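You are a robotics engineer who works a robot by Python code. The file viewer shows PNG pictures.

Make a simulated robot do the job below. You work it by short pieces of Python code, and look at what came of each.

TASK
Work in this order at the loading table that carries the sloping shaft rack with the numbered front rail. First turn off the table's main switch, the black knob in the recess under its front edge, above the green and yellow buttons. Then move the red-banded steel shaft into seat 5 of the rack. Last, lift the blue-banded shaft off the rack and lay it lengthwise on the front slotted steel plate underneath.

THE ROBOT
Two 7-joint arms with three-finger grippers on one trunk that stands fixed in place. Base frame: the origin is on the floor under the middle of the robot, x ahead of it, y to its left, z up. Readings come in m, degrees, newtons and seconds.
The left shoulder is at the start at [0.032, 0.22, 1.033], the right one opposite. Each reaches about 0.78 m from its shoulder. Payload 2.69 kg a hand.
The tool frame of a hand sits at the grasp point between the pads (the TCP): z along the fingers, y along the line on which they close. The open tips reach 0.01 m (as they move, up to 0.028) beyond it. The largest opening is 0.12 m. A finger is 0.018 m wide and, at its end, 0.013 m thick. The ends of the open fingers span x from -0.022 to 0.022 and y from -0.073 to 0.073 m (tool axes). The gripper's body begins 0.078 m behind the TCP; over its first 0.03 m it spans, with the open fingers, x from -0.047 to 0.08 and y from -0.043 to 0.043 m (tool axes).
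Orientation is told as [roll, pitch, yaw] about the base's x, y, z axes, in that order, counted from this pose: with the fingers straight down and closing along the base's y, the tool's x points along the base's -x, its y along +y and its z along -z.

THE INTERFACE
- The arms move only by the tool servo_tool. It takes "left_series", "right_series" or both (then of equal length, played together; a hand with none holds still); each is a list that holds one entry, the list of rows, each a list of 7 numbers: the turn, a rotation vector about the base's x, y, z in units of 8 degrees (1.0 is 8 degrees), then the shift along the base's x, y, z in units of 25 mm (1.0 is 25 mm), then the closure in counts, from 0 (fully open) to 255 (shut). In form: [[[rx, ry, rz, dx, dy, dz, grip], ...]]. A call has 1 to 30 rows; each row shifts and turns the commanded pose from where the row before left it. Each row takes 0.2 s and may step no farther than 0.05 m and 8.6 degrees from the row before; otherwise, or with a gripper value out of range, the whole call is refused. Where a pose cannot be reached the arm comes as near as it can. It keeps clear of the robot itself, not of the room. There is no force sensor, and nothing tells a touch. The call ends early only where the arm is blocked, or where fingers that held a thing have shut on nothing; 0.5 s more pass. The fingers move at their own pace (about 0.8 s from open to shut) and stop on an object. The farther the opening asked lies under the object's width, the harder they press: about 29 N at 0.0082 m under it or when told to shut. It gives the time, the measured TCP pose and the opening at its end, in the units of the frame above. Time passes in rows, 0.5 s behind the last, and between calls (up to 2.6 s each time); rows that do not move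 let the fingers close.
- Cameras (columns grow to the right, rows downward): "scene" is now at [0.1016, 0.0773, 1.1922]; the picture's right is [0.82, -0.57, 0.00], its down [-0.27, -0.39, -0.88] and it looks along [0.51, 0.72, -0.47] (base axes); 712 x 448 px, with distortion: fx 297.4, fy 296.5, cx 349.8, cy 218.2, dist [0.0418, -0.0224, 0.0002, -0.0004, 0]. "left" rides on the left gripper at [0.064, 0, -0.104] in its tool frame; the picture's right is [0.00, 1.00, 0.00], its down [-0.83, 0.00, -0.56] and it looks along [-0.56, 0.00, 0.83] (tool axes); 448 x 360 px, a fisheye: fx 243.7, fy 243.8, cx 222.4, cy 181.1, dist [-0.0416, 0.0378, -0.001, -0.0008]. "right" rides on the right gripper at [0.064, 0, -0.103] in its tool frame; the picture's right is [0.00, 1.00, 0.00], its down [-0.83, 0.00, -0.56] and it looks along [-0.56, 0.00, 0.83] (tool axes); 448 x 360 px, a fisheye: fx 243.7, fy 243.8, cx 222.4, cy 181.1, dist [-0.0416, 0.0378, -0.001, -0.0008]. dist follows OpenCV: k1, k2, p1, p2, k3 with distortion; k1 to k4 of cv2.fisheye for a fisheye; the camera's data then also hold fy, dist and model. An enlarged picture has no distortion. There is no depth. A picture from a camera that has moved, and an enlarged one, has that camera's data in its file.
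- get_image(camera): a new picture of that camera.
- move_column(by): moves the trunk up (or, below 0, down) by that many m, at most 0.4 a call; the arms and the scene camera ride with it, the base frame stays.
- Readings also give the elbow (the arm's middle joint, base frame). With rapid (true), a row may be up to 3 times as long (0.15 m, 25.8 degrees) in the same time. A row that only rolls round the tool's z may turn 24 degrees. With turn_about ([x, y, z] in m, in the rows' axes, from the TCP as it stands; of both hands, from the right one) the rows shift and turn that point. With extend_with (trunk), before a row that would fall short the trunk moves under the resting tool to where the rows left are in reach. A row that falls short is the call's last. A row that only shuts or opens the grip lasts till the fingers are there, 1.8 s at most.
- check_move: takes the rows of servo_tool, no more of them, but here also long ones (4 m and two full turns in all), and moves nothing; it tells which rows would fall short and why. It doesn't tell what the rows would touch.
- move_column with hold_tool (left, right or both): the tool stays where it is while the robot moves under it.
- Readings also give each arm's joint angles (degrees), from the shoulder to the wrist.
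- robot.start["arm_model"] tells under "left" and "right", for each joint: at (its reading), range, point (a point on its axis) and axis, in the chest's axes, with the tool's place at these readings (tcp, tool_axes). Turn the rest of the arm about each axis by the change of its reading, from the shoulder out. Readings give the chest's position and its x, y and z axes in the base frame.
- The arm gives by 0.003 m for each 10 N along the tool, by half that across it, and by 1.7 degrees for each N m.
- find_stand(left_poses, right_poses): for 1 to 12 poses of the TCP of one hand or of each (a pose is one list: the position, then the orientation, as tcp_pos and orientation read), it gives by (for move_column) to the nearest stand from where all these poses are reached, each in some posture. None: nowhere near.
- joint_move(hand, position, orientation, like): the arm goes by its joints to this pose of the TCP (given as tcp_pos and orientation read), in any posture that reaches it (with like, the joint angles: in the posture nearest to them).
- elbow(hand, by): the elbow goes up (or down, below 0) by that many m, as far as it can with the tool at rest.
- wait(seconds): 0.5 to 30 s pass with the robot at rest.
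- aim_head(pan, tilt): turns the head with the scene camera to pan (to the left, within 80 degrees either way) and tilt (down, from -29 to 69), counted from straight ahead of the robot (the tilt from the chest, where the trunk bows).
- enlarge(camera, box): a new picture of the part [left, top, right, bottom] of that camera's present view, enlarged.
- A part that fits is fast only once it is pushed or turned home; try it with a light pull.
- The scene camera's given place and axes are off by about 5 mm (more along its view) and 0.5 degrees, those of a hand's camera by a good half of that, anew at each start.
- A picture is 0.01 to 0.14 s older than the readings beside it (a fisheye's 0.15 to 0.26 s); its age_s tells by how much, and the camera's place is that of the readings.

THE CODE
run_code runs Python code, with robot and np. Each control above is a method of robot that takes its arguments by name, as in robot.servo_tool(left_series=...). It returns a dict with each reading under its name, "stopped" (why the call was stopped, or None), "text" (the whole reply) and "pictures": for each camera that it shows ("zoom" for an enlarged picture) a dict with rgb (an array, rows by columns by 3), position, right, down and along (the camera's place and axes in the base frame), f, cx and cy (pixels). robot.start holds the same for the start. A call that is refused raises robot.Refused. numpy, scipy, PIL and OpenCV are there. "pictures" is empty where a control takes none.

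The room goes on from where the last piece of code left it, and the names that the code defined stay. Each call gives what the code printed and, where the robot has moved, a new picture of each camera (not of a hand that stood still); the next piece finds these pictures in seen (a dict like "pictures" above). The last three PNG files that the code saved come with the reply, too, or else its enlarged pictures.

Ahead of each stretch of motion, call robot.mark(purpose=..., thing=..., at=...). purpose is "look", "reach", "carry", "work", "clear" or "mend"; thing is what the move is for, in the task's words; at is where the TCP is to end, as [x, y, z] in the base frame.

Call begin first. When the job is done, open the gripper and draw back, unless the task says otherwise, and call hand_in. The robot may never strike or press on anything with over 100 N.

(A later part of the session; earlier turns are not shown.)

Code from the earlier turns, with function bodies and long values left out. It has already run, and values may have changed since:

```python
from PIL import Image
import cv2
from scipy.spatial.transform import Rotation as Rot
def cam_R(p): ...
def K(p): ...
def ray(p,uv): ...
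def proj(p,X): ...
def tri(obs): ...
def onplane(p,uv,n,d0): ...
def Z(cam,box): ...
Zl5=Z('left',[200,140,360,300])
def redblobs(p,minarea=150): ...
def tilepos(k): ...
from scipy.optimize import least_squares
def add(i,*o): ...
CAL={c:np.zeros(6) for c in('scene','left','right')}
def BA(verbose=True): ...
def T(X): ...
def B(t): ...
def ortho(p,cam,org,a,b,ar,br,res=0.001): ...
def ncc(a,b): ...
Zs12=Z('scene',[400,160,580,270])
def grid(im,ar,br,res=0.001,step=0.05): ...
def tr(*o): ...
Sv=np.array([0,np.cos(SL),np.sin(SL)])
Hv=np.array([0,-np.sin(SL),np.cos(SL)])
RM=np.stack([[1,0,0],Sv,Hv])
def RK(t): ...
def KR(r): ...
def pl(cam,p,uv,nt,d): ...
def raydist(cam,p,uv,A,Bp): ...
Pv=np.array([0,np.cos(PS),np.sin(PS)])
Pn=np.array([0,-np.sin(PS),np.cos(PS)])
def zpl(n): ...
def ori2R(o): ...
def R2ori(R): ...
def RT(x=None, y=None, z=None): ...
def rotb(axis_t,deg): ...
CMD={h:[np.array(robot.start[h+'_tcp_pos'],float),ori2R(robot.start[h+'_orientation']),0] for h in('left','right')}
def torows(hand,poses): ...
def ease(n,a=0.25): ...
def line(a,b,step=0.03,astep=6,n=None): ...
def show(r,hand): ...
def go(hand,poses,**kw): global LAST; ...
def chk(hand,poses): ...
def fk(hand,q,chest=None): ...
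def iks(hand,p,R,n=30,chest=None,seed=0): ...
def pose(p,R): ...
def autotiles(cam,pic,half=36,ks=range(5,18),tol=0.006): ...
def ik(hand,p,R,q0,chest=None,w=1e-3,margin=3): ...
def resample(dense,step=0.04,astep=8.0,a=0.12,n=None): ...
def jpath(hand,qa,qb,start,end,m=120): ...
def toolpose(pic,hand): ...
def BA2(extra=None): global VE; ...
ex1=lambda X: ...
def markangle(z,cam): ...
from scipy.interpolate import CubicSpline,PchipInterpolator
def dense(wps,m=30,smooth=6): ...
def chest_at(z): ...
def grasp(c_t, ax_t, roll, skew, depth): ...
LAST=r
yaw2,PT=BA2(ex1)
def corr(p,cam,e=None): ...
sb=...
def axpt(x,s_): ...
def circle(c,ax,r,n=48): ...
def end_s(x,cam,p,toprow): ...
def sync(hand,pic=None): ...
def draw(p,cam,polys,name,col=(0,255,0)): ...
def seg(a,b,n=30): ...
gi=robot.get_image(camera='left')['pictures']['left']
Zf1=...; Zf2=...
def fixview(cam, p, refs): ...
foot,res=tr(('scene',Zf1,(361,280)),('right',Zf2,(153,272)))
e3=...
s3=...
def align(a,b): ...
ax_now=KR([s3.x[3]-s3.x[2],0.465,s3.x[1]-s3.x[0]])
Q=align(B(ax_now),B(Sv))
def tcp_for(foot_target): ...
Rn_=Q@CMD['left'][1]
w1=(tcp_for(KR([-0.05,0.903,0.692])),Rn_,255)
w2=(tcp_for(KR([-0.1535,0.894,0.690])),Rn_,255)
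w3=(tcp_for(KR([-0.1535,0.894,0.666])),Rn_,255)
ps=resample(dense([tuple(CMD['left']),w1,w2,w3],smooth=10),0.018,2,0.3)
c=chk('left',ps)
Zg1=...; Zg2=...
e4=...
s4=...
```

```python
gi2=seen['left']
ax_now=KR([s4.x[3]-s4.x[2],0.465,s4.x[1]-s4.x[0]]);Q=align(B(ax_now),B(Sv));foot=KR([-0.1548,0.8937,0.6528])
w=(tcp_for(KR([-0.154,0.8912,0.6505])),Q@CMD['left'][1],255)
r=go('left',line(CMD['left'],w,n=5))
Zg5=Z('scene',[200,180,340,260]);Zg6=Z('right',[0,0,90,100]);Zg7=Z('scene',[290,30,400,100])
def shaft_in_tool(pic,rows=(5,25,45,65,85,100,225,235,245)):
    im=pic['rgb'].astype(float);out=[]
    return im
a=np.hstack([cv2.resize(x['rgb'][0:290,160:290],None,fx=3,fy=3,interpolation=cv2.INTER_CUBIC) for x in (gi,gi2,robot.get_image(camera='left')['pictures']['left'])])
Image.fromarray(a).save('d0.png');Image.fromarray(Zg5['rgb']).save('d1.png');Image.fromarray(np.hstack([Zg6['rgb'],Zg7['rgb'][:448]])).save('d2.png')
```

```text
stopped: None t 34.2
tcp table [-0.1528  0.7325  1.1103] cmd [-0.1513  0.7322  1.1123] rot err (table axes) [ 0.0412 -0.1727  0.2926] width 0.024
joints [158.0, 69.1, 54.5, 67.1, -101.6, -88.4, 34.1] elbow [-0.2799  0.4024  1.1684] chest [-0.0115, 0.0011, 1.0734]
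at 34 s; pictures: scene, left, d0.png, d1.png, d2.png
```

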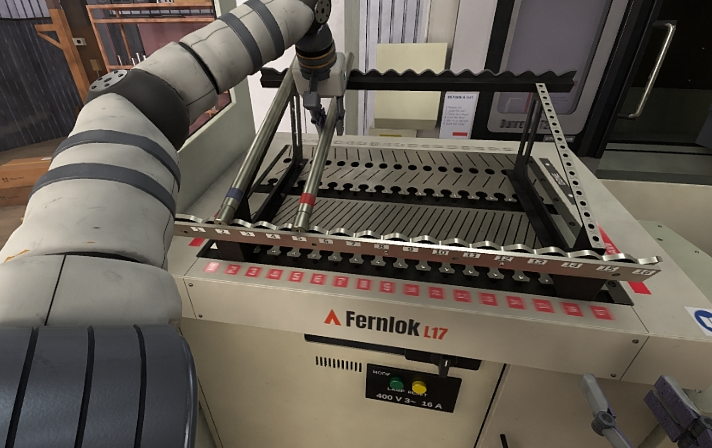

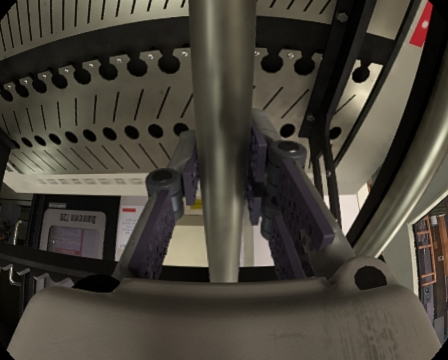

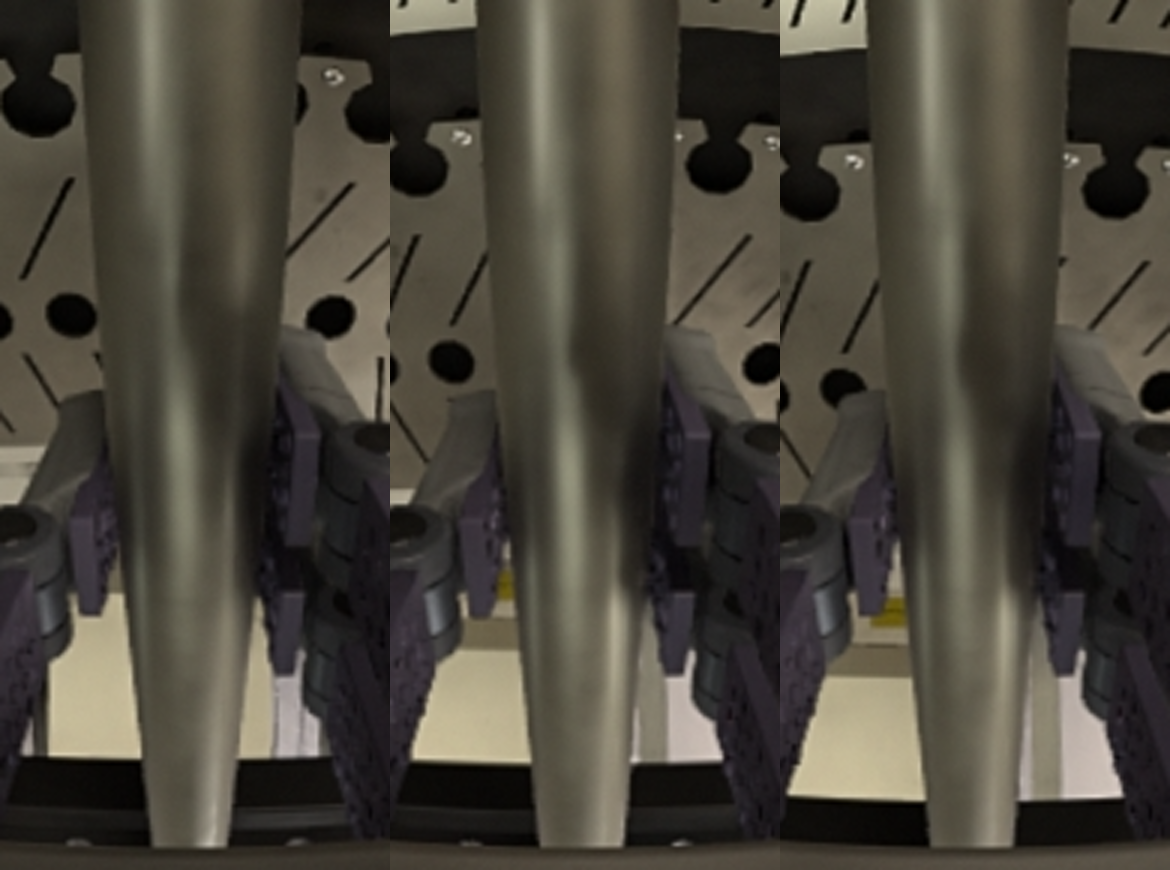

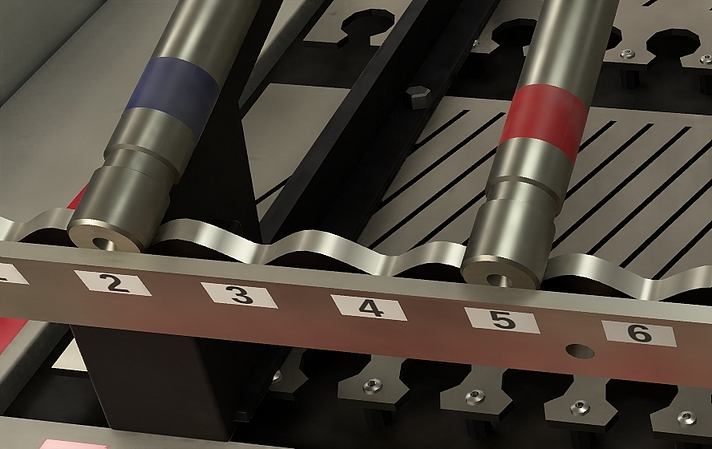

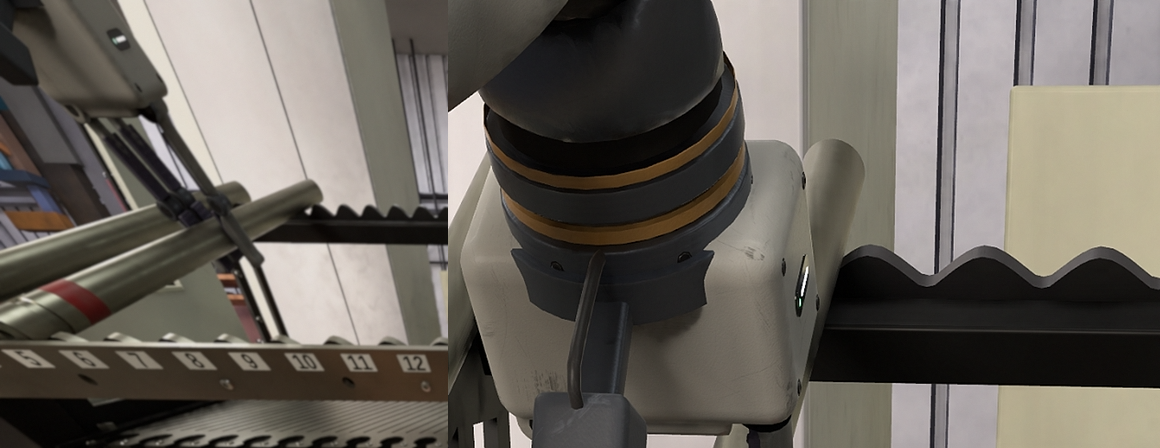

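```python
def fit_tool(pic,pts,r_=0.01235):
    q=corr(pic,'left',CAL['left']);p,R=toolpose(pic,'left');o=(q['position']-p)@R;D=ray(q,pts)@R
    def f(x):
        a=np.array([0,x[0],x[1]]);ax=np.array([1,x[2],x[3]]);n=np.cross(D,ax);n/=np.linalg.norm(n,axis=1,keepdims=True)
        return np.abs(n@(a-o))-r_
    s_=least_squares(f,[0,0.004,0,-0.1],x_scale=[.001,.001,.01,.01]);return s_.x[:2],np.degrees(np.arctan(s_.x[2:])),np.abs(s_.fun).max()
cv=lambda L:[((x+.5)/3+159.5,(y+.5)/3-.5) for y,a,b in L for x in (a,b)]
print(fit_tool(gi,cv([(10,80,302),(300,97,283),(700,137,243),(840,150,229)])))
print(fit_tool(gi2,cv([(10,86,290),(300,103,278),(700,137,248),(840,149,235)])))
fixview('scene',Zg5,[('L5',(502,321))])
print('red top',RK(pl('scene',Zg7,(386,139),Sv,1.4255)),'foot',RK(pl('scene',Zg5,(499,281),Hv,0.6533)),'blue foot',RK(pl('scene',Zg5,(104,244),Hv,0.6533)))
bC=axpt(sb.x,1.151)
for roll in (0,15,25,35):
    print(roll,[(sk,robot.find_stand(left_poses=[pose(*grasp(bC+d*Hv,Sv,roll,sk,0.015)) for d in (0,0.05)])['text']) for sk in (0,3,6,9)])
```

```text
(array([-0.0013, -0.0007]), array([ -0.087 , -10.9793]), np.float64(0.0005647559181280702))
(array([-0.0011,  0.0012]), array([-0.3875, -6.4303]), np.float64(0.0004368334120825601))
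view scene [ 0.0201 -0.0023  0.0035] [-0.     -0.0002  0.    ] res 0.1
red top [-0.1526  1.4255  0.664 ] foot [-0.1533  0.8908  0.6533] blue foot [-0.2844  0.8911  0.6533]
0 [(0, 'by: None'), (3, 'by: 0.0'), (6, 'by: 0.0'), (9, 'by: 0.0')]
15 [(0, 'by: 0.0'), (3, 'by: 0.0'), (6, 'by: 0.0'), (9, 'by: 0.0')]
25 [(0, 'by: 0.0'), (3, 'by: 0.0'), (6, 'by: 0.0'), (9, 'by: 0.0')]
35 [(0, 'by: 0.0'), (3, 'by: 0.0'), (6, 'by: 0.0'), (9, 'by: 0.0')]
at 34 s; pictures: scene
```

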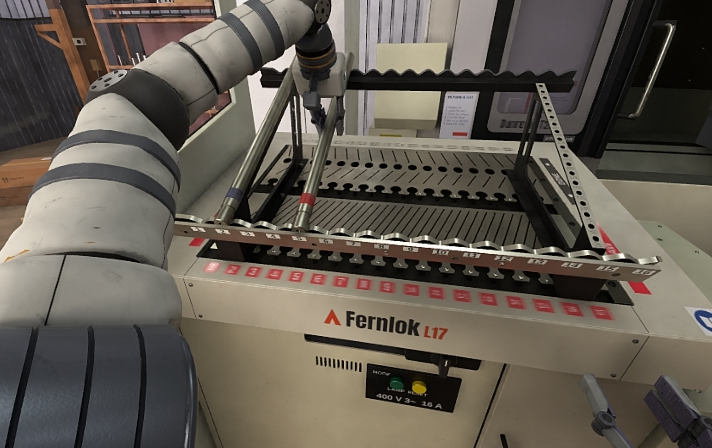

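```python
Zh1=Z('right',[190,30,290,115]);Zh2=Z('scene',[510,190,630,315]);Zh3=Z('scene',[195,185,315,285])
br_=lambda z,k=1:Image.fromarray(z['rgb']).point(lambda v:min(255,255*(v/130)**0.55)).resize((z['rgb'].shape[1]*k,z['rgb'].shape[0]*k),Image.BICUBIC)
br_(Zh1,2).save('d0.png');br_(Zh2,2).save('d1.png');br_(Zh3,2).save('d2.png')
```

```text
at 34 s; pictures: d0.png, d1.png, d2.png
```

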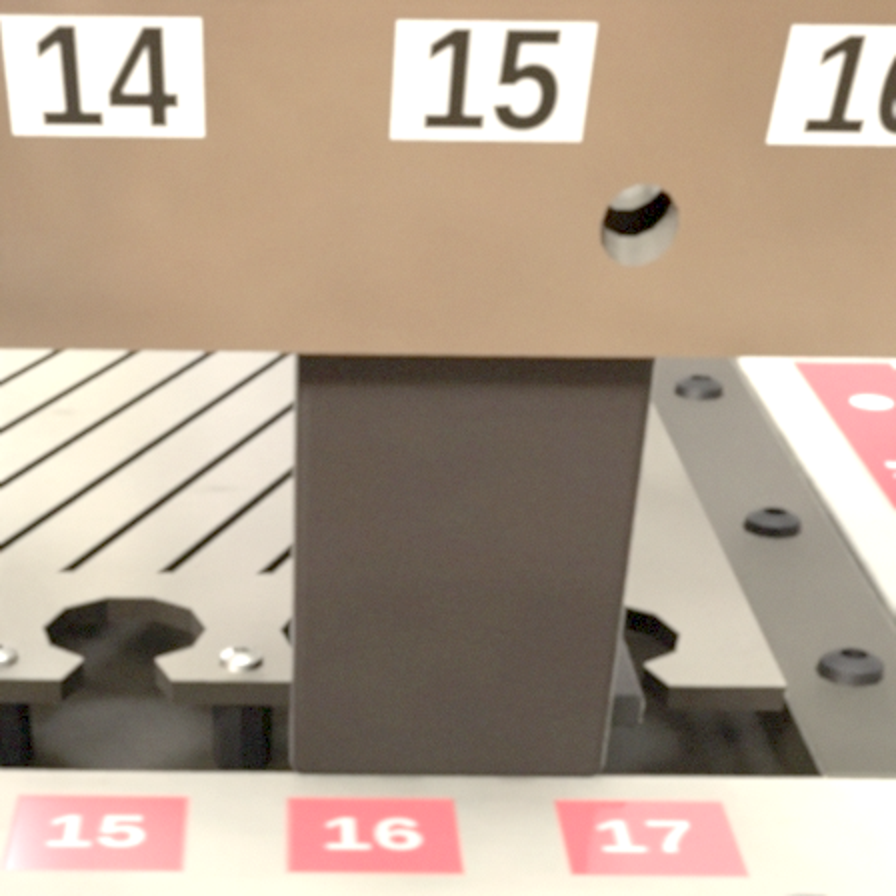

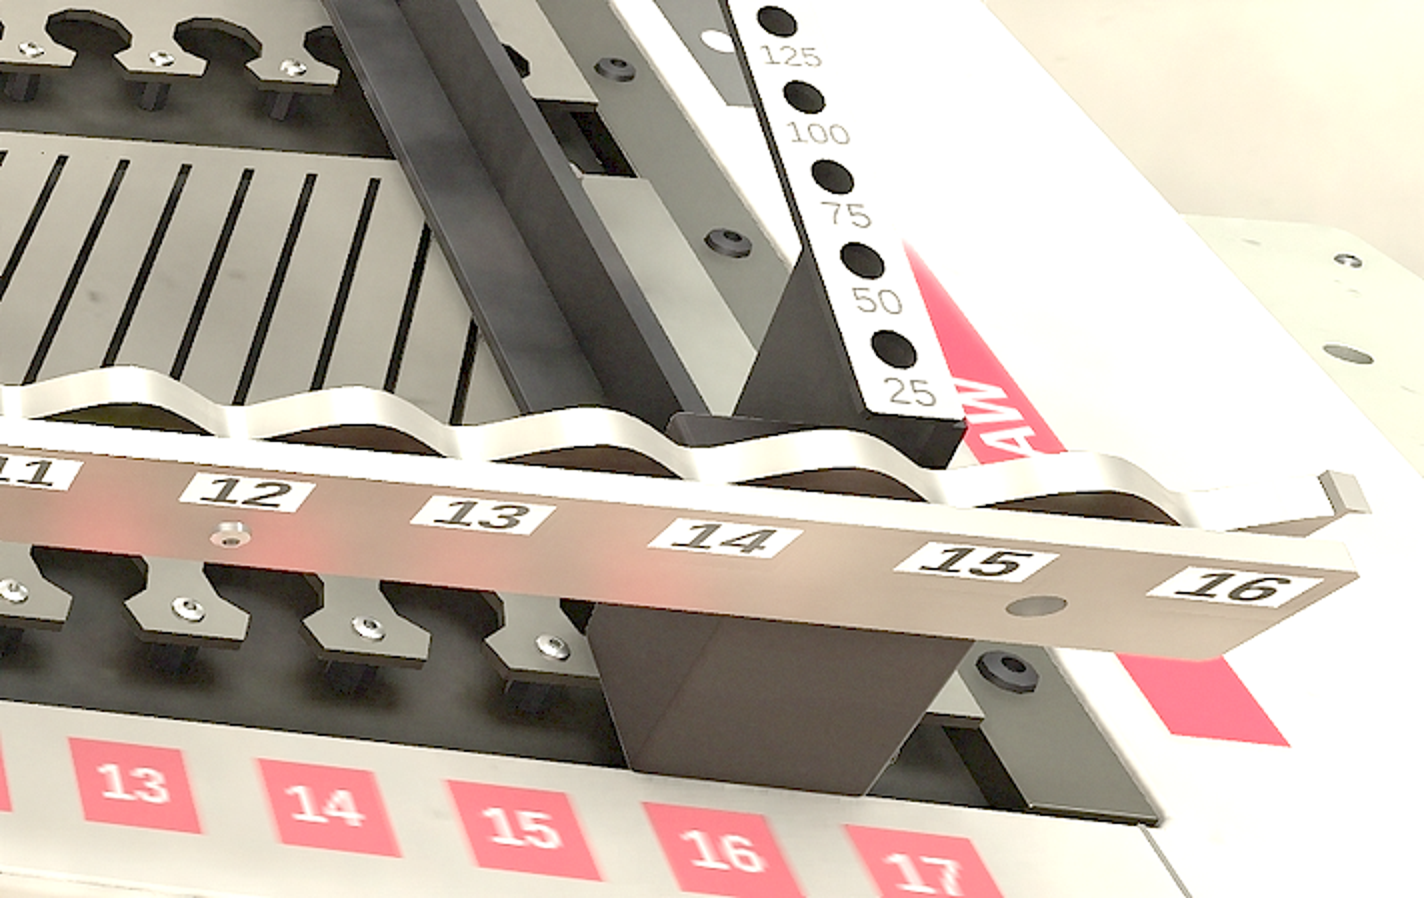

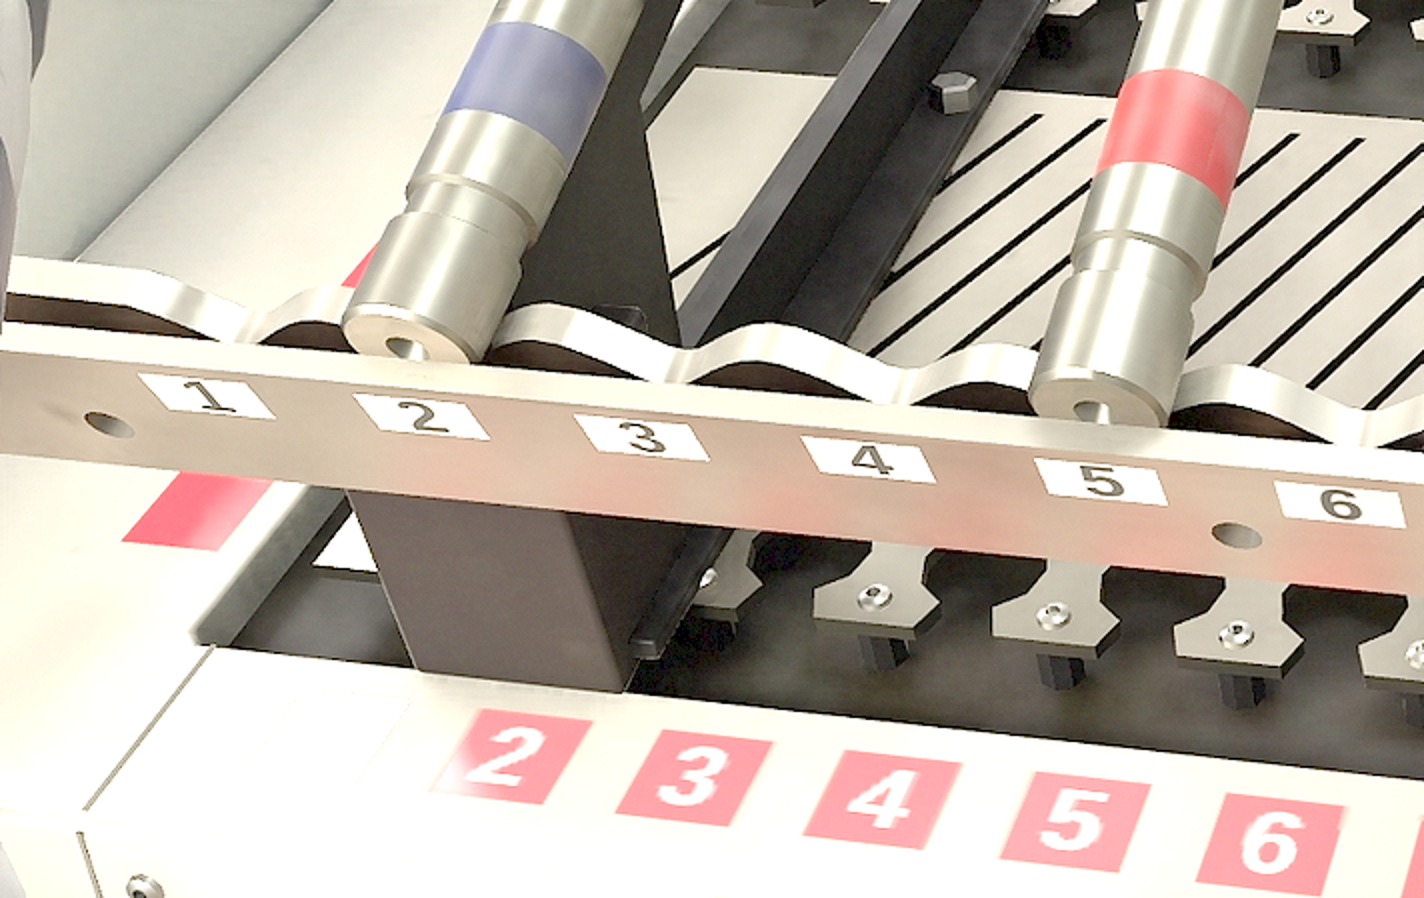

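```python
h2=lambda *a:np.array(a,float)/2-0.25
fixview('right',Zh1,[('L14',h2(105,76)),('L15',h2(494,80)),('t15',h2(98,833)),('t16',h2(374,835)),('t17',h2(650,837))])
fixview('scene',Zh2,[('L14',h2(725,539)),('L15',h2(977,562)),('L16',h2(1235,587)),('t15',h2(526,829)),('L5',h2(1101,482),Zh3)])
print('R post front bottom',*tr(('right',Zh1,h2(296,772)),('scene',Zh2,h2(633,770))),*tr(('right',Zh1,h2(603,773)),('scene',Zh2,h2(865,797))))
print('R post back bottom',pl('scene',Zh2,h2(587,635),[1,0,0],0.2625),'top back',pl('scene',Zh2,h2(673,413),[1,0,0],0.2625))
print('screw',*tr(('right',Zh1,h2(240,652)),('scene',Zh2,h2(554,645))),'tooth corner',*tr(('right',Zh1,h2(172,681)),('scene',Zh2,h2(507,668))),'plate corner',*tr(('right',Zh1,h2(784,689)),('scene',Zh2,h2(983,718))))
print('slot end',*tr(('scene',Zs12,(465,177)),('left',Zl5,(187,303)),('scene',Zh2,h2(376,179))))
d0=Pn@np.array([0,0.7423,0.9274])
print('R flange foot edge',pl('scene',Zh2,[h2(396,160),h2(515,410)],Pn,d0-0.001))
print('L flange foot edge',pl('scene',Zh3,[h2(1000,90),h2(850,340),h2(657,657)],Pn,d0-0.001),'top',pl('scene',Zh3,[h2(657,642)],[1,0,0],-0.273))
print('L post',pl('scene',Zh3,[h2(415,668),h2(622,692)],[0,1,0],0.528))
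```

```text
view right [-0.0889  0.0239  0.0697] [0.001  0.0006 0.0026] res 0.9
view scene [ 0.0035 -0.0127  0.0139] [ 0.0001 -0.0001 -0.0001] res 1.1
R post front bottom [0.2624 0.5302 0.8859] [0.0001 0.0001] [0.3098 0.53   0.8859] [0.0002 0.0002]
R post back bottom [0.2625 0.5638 0.8972] top back [0.2625 0.5652 0.9588]
screw [0.2532 0.5583 0.8973] [0. 0.] tooth corner [0.2421 0.5526 0.8938] [0.0002 0.0002] plate corner [0.342  0.5526 0.8936] [0. 0.]
slot end [0.2647 0.7438 0.9259] [0.0004 0.0006 0.0003]
R flange foot edge [[0.2724 0.7533 0.9283]
 [0.2721 0.6437 0.9092]]
L flange foot edge [[-0.2701  0.7534  0.9283]
 [-0.2704  0.6442  0.9093]
 [-0.2713  0.5376  0.8907]] top [-0.273   0.5414  0.8917]
L post [[-0.3218  0.528   0.8884]
 [-0.2749  0.528   0.8881]]
at 34 s; pictures: none, as the robot has not moved
```

```python
Zi1=Z('left',[240,95,400,300]);Zi2=Z('left',[100,115,230,300])
def toolortho(z,x,name):
    q=corr(z,'left',CAL['left']);p,R=toolpose(z,'left');res=0.0002
    Y,Zz=np.meshgrid(np.arange(-0.06,0.06,res),np.arange(0.04,-0.1,-res))
    X=p+np.stack([np.full_like(Y,x),Y,Zz],-1).reshape(-1,3)@R.T
    uv=proj(q,X).reshape(Y.shape+(2,)).astype(np.float32)
    return grid(cv2.remap(z['rgb'],uv[...,0],uv[...,1],cv2.INTER_LINEAR),(-0.06,0.06),(-0.1,0.04),res,0.01)
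Image.fromarray(np.hstack([toolortho(Zi2,0.008,''),toolortho(Zi1,0.021,'')])).point(lambda v:min(255,255*(v/200)**0.6)).save('d0.png')
```

```text
at 34 s; pictures: d0.png
```

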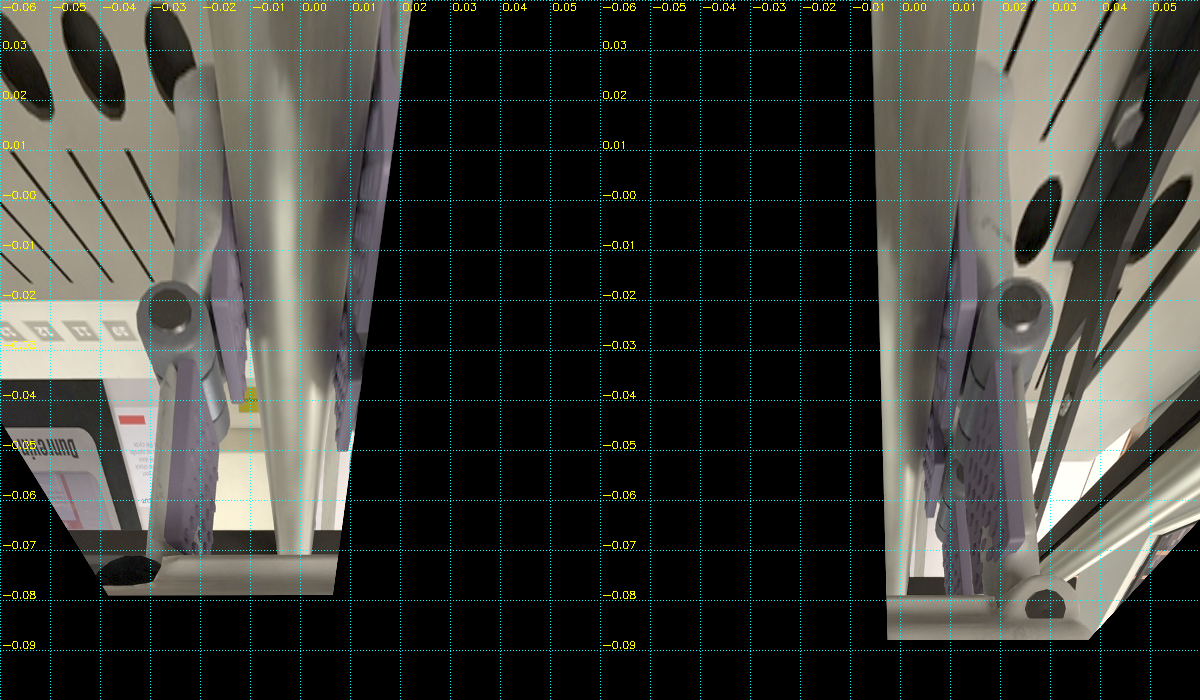

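```python
PM=np.stack([[1,0,0],Pv,Pn]);d0=Pn@np.array([0,0.65,0.9103]);print('plate check',Pn@np.array([0,0.5526,0.8937])-d0,Pn@np.array([0,0.7438,0.9262])-d0)
def zpl(n): return 0.9101+np.tan(np.radians(9.65))*(n-0.65)
I3=np.eye(3)
BOX={'rail':(RM,[-0.345,0.883,0.61],[0.35,0.9045,0.652]),'ledge':(RM,[-0.34,0.89,0.608],[0.34,0.920,0.616]),
'back':(RM,[-0.36,1.345,0.60],[0.365,1.38,0.652]),'barR':(RM,[0.279,0.92,0.61],[0.297,1.35,0.634]),'barL':(RM,[-0.298,0.92,0.61],[-0.279,1.35,0.634]),
'gusR':(I3,[0.279,0.53,0.88],[0.30,0.60,1.0]),'gusL':(I3,[-0.30,0.53,0.88],[-0.279,0.60,1.0]),'postR':(I3,[0.2625,0.53,0.88],[0.31,0.565,0.96]),'postL':(I3,[-0.32,0.53,0.88],[-0.275,0.565,0.96]),
'legR':(I3,[0.279,0.88,0.95],[0.30,0.95,1.16]),'legL':(I3,[-0.30,0.88,0.95],[-0.279,0.95,1.16]),
'plate':(PM,[-0.4,0.62,d0-0.05],[0.4,1.3,d0]),'flR':(PM,[0.272,0.68,d0],[0.31,1.1,d0+0.005]),'flL':(PM,[-0.31,0.68,d0],[-0.271,1.1,d0+0.005]),
'webR':(PM,[0.285,0.68,d0],[0.30,1.1,d0+0.03]),'webL':(PM,[-0.30,0.68,d0],[-0.285,1.1,d0+0.03]),'righthand':(I3,[0.19,0.1,0.85],[0.33,0.375,1.02])}
def sdf(X):
    out={}
    for k,(M,lo,hi) in BOX.items():
        Y=X@M.T;d=np.maximum(np.array(lo)-Y,Y-np.array(hi));out[k]=np.linalg.norm(np.maximum(d,0),axis=1)+np.minimum(d.max(1),0)
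    Y=X@RM.T;out['red']=np.linalg.norm(Y-np.c_[np.full(len(Y),-0.1535),np.clip(Y[:,1],0.89,1.425),np.full(len(Y),0.6533)],axis=1)-0.0124
    return out
def axis(psi,th): psi,th=np.radians([psi,th]);return np.array([-np.sin(psi)*np.cos(th),np.cos(psi)*np.cos(th),np.sin(th)])
LF,LT,DB=0.260,0.274,0.013
def shaftpts(c,a): return np.concatenate([circle(c+a*t,a,0.0124,9) for t in np.linspace(-LF,LT,60)])
def boxpts(lo,hi,n=4): return np.array(np.meshgrid(*[np.linspace(l,h,n) for l,h in zip(lo,hi)])).reshape(3,-1).T
GP=np.concatenate([boxpts([-0.022,-0.0235,-0.015],[0.022,0.0235,0.027]),boxpts([-0.023,-0.032,-0.078],[0.023,0.032,-0.016],6),boxpts([-0.05,-0.045,-0.22],[0.05,0.045,-0.078],6),boxpts([0.04,-0.025,-0.15],[0.10,0.025,-0.09])])
def clear(st):
    a=axis(st[3],st[4]);p,R=grasp(st[:3],a,st[5],0,DB)
    d1=sdf(shaftpts(st[:3],a));d2=sdf(T(p+GP@R.T))
    k1=min(d1,key=lambda k:d1[k].min());k2=min(d2,key=lambda k:d2[k].min())
    return k1,round(d1[k1].min(),3),'red',round(d1['red'].min(),3),'| hand',k2,round(d2[k2].min(),3),'reach',round(np.linalg.norm(p-0.2205*R[:,2]-fk('left',[90,30,0,0,0,0,0])[2][1]),3)
bC=axpt(sb.x,1.1505)
WB=np.array([[*KR([-0.280,1.152,0.705]),0,27,13],[*KR([-0.15,1.105,0.725]),3,26,2],[0.015,0.622,1.115,15,16,-8],[0.03,0.64,1.055,40,2,-12],[0.008,0.66,1.015,70,0,-12],[0.005,0.635,0.957,90,0,-7]])
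tt=np.r_[0,np.cumsum(np.maximum(np.linalg.norm(np.diff(WB[:,:3],axis=0),axis=1)/0.03,np.linalg.norm(np.diff(WB[:,3:],axis=0),axis=1)/6))]
sp=CubicSpline(tt,WB,bc_type='natural')
for t in np.linspace(0,tt[-1],22): print(np.round(sp(t),3),*clear(sp(t)))
def st2pose(st,g=255): return (*grasp(st[:3],axis(st[3],st[4]),st[5],0,DB),g)
carry=resample([st2pose(sp(t)) for t in np.linspace(0,tt[-1],150)],0.035,7,0.12);print(len(carry))
gB=grasp(bC,Sv,15,0,DB);preB=(gB[0]-0.04*gB[1][:,2],gB[1],160)
p,R,_=CMD['left']
trans=[(p,R,160)]+resample(dense([(p,R,160),(p-0.065*R[:,2],R,160),(gB[0]-0.058*gB[1][:,2],gB[1],160),preB],smooth=12),0.025,5,0.2);print(len(trans))
c=chk('left',trans+[(*gB,160),(*gB,255)]+carry[::2][:30-len(trans)-3]+[carry[-1]])
```

```text
plate check 0.00039307955304535014 -0.0004637113203476151
[-0.28   0.706  1.151  0.    27.    13.   ] rail 0.041 red 0.112 | hand barL 0.055 reach 0.53
[-0.251  0.693  1.151  0.563 27.021 10.243] rail 0.047 red 0.086 | hand barL 0.067 reach 0.517
[-0.22   0.681  1.15   1.186 26.945  7.521] back 0.052 red 0.065 | hand red 0.052 reach 0.505
[-0.189  0.668  1.15   1.931 26.672  4.873] red 0.05 red 0.05 | hand red 0.04 reach 0.494
[-0.155  0.657  1.148  2.857 26.105  2.334] red 0.044 red 0.044 | hand red 0.044 reach 0.486
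[-0.118  0.646  1.145  4.036 25.153 -0.061] red 0.043 red 0.043 | hand red 0.048 reach 0.481
[-0.081  0.637  1.141  5.597 23.767 -2.285] back 0.049 red 0.052 | hand red 0.063 reach 0.48
[-0.045  0.63   1.136  7.693 21.915 -4.314] back 0.039 red 0.065 | hand red 0.088 reach 0.482
[-0.014  0.625  1.128 10.478 19.566 -6.127] back 0.026 red 0.074 | hand red 0.112 reach 0.487
[ 0.011  0.622  1.118 14.103 16.686 -7.698] back 0.022 red 0.077 | hand red 0.131 reach 0.494
[ 0.027  0.622  1.104 18.692 13.279 -9.01 ] back 0.031 red 0.071 | hand rail 0.127 reach 0.5
[  0.034   0.625   1.09   24.132   9.62  -10.085] back 0.047 red 0.061 | hand ledge 0.118 reach 0.506
[  0.035   0.63    1.074  30.206   6.107 -10.964] righthand 0.044 red 0.057 | hand ledge 0.108 reach 0.509
[  0.032   0.636   1.061  36.693   3.144 -11.687] rail 0.049 red 0.059 | hand ledge 0.101 reach 0.51
[  0.027   0.644   1.05   43.377   1.115 -12.29 ] rail 0.043 red 0.059 | hand ledge 0.098 reach 0.511
[  0.022   0.651   1.042  50.128   0.073 -12.736] rail 0.038 red 0.056 | hand ledge 0.099 reach 0.51
[  0.016   0.657   1.035  56.9    -0.263 -12.907] rail 0.032 red 0.053 | hand red 0.094 reach 0.509
[  0.011   0.66    1.026  63.654  -0.186 -12.684] gusR 0.036 red 0.05 | hand red 0.091 reach 0.507
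[  0.008   0.66    1.014  70.347   0.008 -11.947] barR 0.022 red 0.05 | hand plate 0.084 reach 0.504
[  0.006   0.654   0.998  76.952   0.094 -10.64 ] barR 0.017 red 0.053 | hand plate 0.07 reach 0.498
[ 0.005  0.646  0.978 83.492  0.073 -8.923] barR 0.017 red 0.058 | hand plate 0.053 reach 0.492
[ 0.005  0.635  0.957 90.    -0.    -7.   ] webL 0.017 red 0.064 | hand plate 0.033 reach 0.485
23
11
every row is in reach
at 34 s; pictures: scene
```

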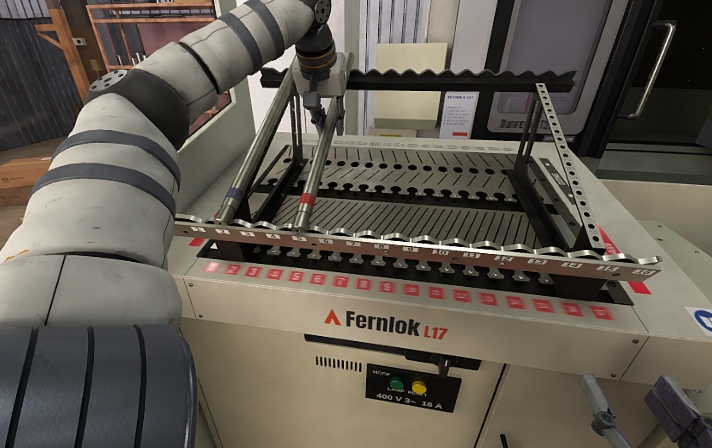

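```python
robot.mark(purpose='clear',thing='red-banded steel shaft',at=[float(x) for x in trans[0][0]])
r=go('left',trans[:1])
robot.mark(purpose='reach',thing='blue-banded shaft',at=[float(x) for x in gB[0]])
r=go('left',trans[1:])
Zj1=Z('left',[140,0,310,150]);Zj2=Z('left',[140,140,310,290]);Zj3=Z('scene',[190,30,400,260])
polys=[circle(axpt(sb.x,s_),Sv,0.0124) for s_ in(0.89,1.1,1.1505,1.2,1.25,1.3,1.423)]+[circle(KR([-0.1535,s_,0.6533]),Sv,0.0124) for s_ in(0.89,1.424)]
for i,(z,c_) in enumerate(((Zj1,'left'),(Zj2,'left'),(Zj3,'scene'))): draw(z,c_,polys,f'd{i}.png')
```

```text
stopped: None t 35.9
tcp table [-0.1525  0.7334  1.1087] cmd [-0.1513  0.7322  1.1123] rot err (table axes) [-0.1584 -0.0893  0.3492] width 0.0443
joints [157.7, 69.1, 54.2, 66.7, -101.3, -87.9, 33.9] elbow [-0.2789  0.4047  1.1699] chest [-0.0126, -0.0007, 1.0726]
stopped: None t 39.0
tcp table [-0.2719  0.7069  1.1476] cmd [-0.2704  0.7055  1.1496] rot err (table axes) [ 0.0007 -0.2673  0.1722] width 0.0443
joints [164.4, 66.9, 54.0, 53.3, -113.1, -103.6, 17.8] elbow [-0.2812  0.3964  1.1859] chest [-0.0121, -0.0008, 1.0722]
at 39 s; pictures: scene, right, left, d0.png, d1.png, d2.png
```

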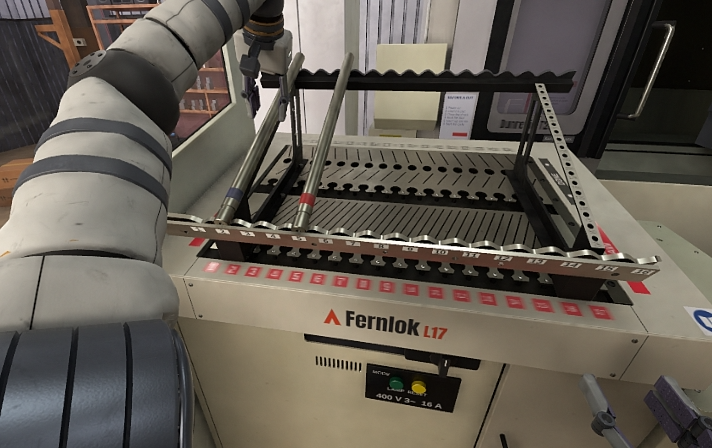

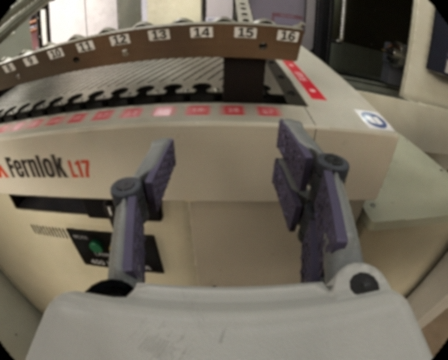

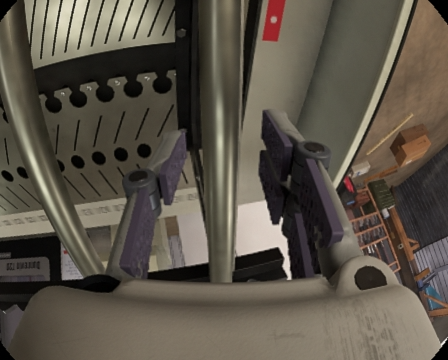

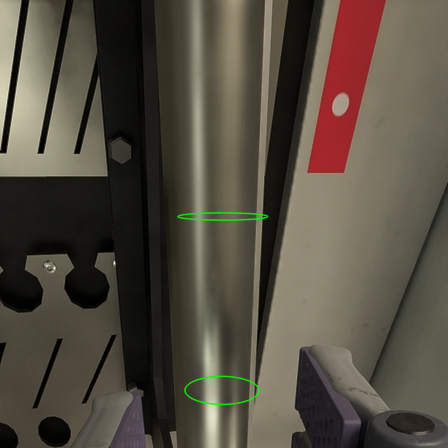

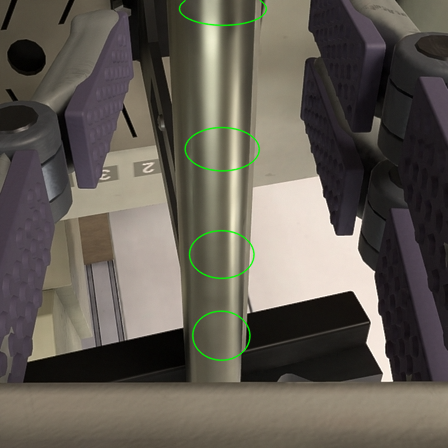

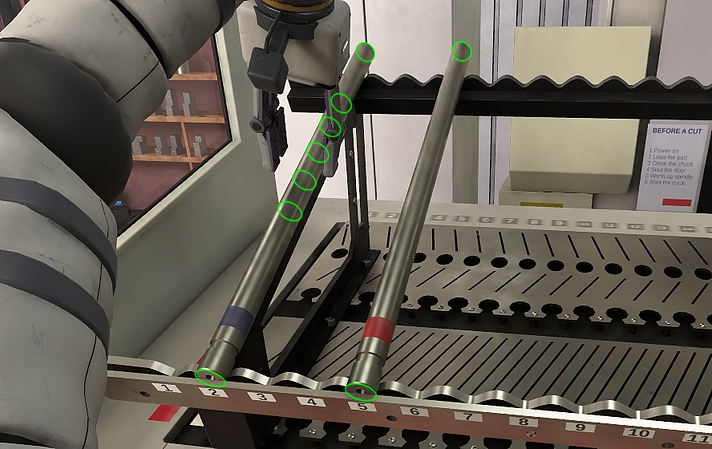

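```python
def fit_tool2(obs,r_=0.0125):
    Ds=[]
    for pic,pts in obs:
        q=corr(pic,'left',CAL['left']);p,R=toolpose(pic,'left');o=(q['position']-p)@R;Ds.append(ray(q,pts)@R)
    D=np.vstack(Ds)
    def f(x):
        a=np.array([0,x[0],x[1]]);ax=np.array([1,x[2],x[3]]);n=np.cross(D,ax);n/=np.linalg.norm(n,axis=1,keepdims=True)
        return np.abs(n@(a-o))-r_
    s_=least_squares(f,[0,0.02,0,0],x_scale=[.001,.001,.01,.01]);return s_.x[:2],np.degrees(np.arctan(s_.x[2:])),np.abs(s_.fun).max().round(4)
print(fit_tool2([(Zj1,[(154,5),(264,5),(166,216),(256,216),(176,390),(250,390)]),(Zj2,[(174,150),(251,150),(181,255),(246,255),(187,360),(241,360)])]))
p=np.array(LAST['left_tcp_pos']);R=ori2R(LAST['left_orientation']);print('model in tool',(B(bC)-p)@R,'pic pose',T(toolpose(Zj1,'left')[0]))
print('L flange edge from above',pl('left',Zj1,[(103,60),(108,175)],Pn,d0),'bolt',pl('left',Zj1,(121,150),Pn,d0+0.008))
Zj4=Z('scene',[235,70,325,130]);Zj5=Z('right',[0,0,70,70])
def fingers(p,R,w,zt): return [T(p+np.array([[-xw,sg*w/2,zt-0.045],[-xw,sg*w/2,zt],[xw,sg*w/2,zt],[xw,sg*w/2,zt-0.045]])@R.T) for sg,xw in((1,0.022),(-1,0.009))]
for i,(z,c_) in enumerate(((Zj4,'scene'),(Zj5,'right'))): draw(z,c_,polys+fingers(p,R,0.0443,0.0265),f'd{i}.png')
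```

```text
(array([-0.0029,  0.0502]), array([-0.19  , -0.5933]), np.float64(0.0005))
model in tool [ 0.0003 -0.0006  0.0503] pic pose [-0.2713  0.7059  1.147 ]
L flange edge from above [[-0.2683  0.7065  0.9202]
 [-0.2661  0.7526  0.9282]] bolt [-0.2731  0.7377  0.9337]
at 39 s; pictures: d0.png, d1.png
```

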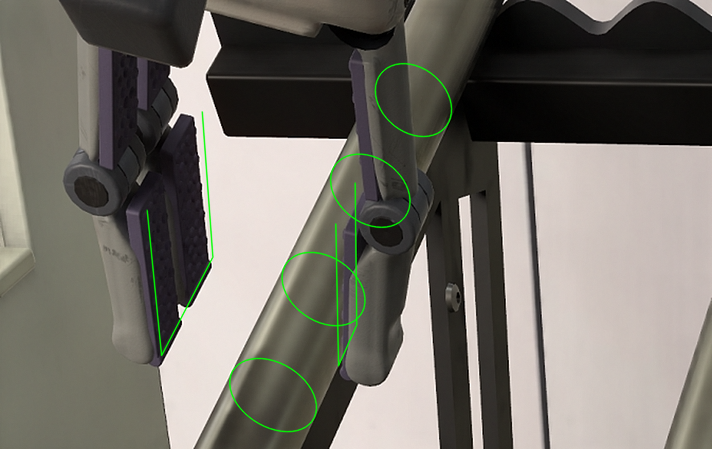

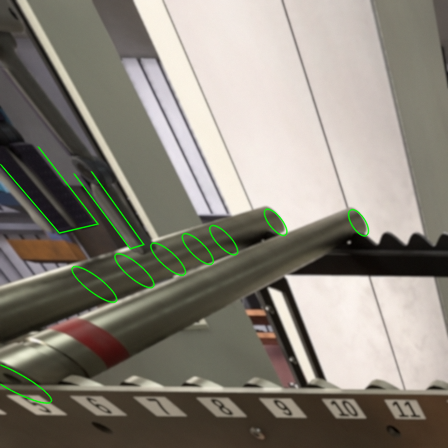

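```python
p,R,_=CMD['left'];gB2=(p+R@np.array([0,-0.0015,0.0365]),R,170)
r=go('left',line(CMD['left'],gB2,n=4)+[(gB2[0],R,255)])
def leftzooms(): return Z('left',[160,0,290,130]),Z('left',[160,160,290,290])
Zm0=leftzooms()
OFF=gB2[0]-gB[0];print('offset',T(OFF))
if 0.019<r['left_width']<0.027:
    robot.mark(purpose='carry',thing='blue-banded shaft',at=[float(x) for x in B([0.009,0.60,0.93])])
    w=st2pose(WB[0]);w=(w[0]+OFF,w[1],255)
    r=go('left',line(CMD['left'],w,n=5))
    Zm1=leftzooms();Zm2=Z('scene',[190,30,400,260]);Zm3=Z('right',[0,0,70,70])
    Image.fromarray(np.vstack([np.hstack([Zm0[i]['rgb'],Zm1[i]['rgb']]) for i in (0,1)])).save('d0.png')
    c_=WB[0,:3];polys=[circle(c_+Sv*t,Sv,0.0124) for t in(-LF,-0.15,0,LT)]
    draw(Zm2,'scene',polys,'d1.png');draw(Zm3,'right',polys,'d2.png')
```

```text
stopped: None t 41.0
tcp table [-0.2797  0.7221  1.1141] cmd [-0.2784  0.7216  1.1179] rot err (table axes) [ 0.0003 -0.2673 -0.0278] width 0.0246
joints [162.4, 69.9, 52.4, 54.1, -113.0, -99.3, 18.1] elbow [-0.2879  0.3982  1.1719] chest [-0.0122, -0.0008, 1.0722]
offset [ 0.0024 -0.0014  0.0027]
stopped: None t 43.2
tcp table [-0.2764  0.7012  1.1632] cmd [-0.2747  0.6993  1.1651] rot err (table axes) [ 0.2001 -0.0888  0.0628] width 0.0246
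joints [166.7, 65.5, 54.3, 51.0, -112.5, -104.9, 15.4] elbow [-0.2827  0.3943  1.1941] chest [-0.0116, 0.002, 1.0725]
at 43 s; pictures: scene, right, left, d0.png, d1.png, d2.png
```

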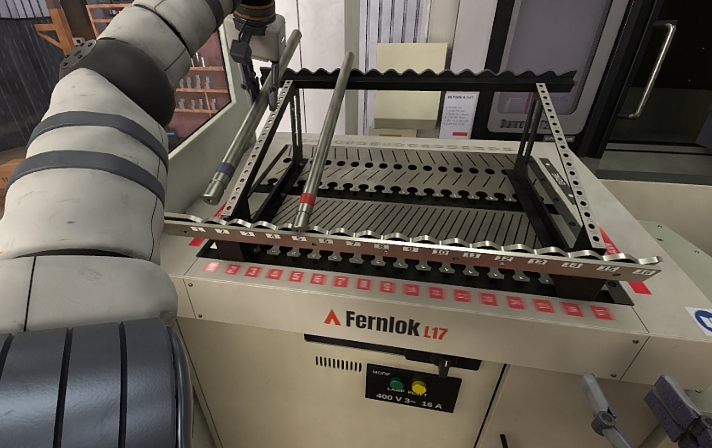

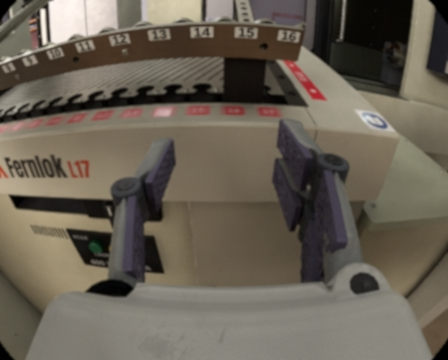

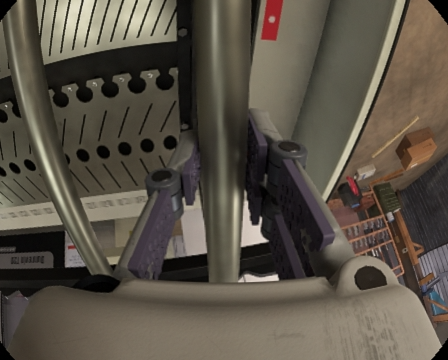

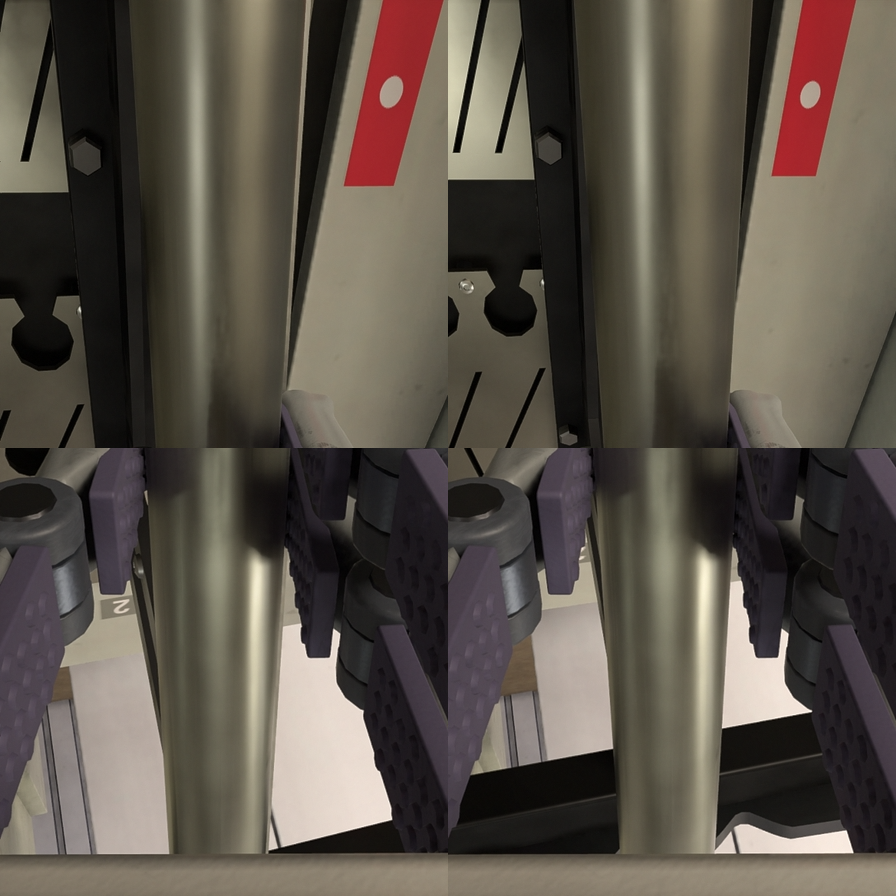

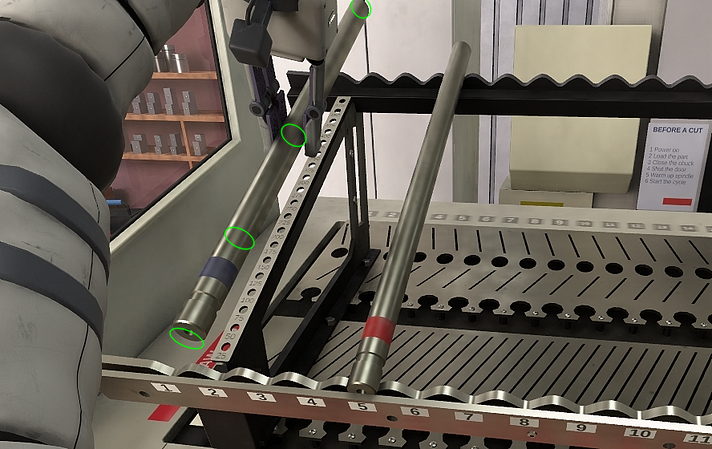

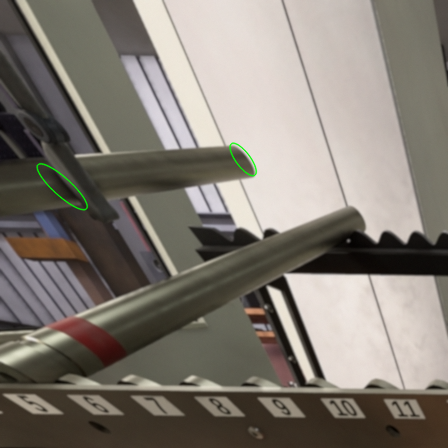

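```python
carry=resample([st2pose(sp(t)) for t in np.linspace(0,tt[-1],150)],0.035,7,0.15)
carry=[(p+OFF,R,255) for p,R,g in carry];print(len(carry))
c=chk('left',carry)
if 'every row' in c['text']:
    r=go('left',carry)
    Zn1=Z('scene',[215,175,335,255]);Zn2=Z('scene',[490,180,610,265]);Zn3=Z('right',[0,0,300,130])
```

```text
24
every row is in reach
stopped: None t 48.9
tcp table [0.0067 0.6322 0.9695] cmd [0.0074 0.6321 0.9726] rot err (table axes) [ 0.3    -0.0002 -0.0916] width 0.0246
joints [132.8, 57.5, 61.2, 73.4, -79.7, -91.3, 146.8] elbow [-0.2003  0.4331  1.1557] chest [-0.0124, 0.0008, 1.0727]
at 49 s; pictures: scene, right, left, 308_zoom.png, 309_zoom.png, 310_zoom.png
```

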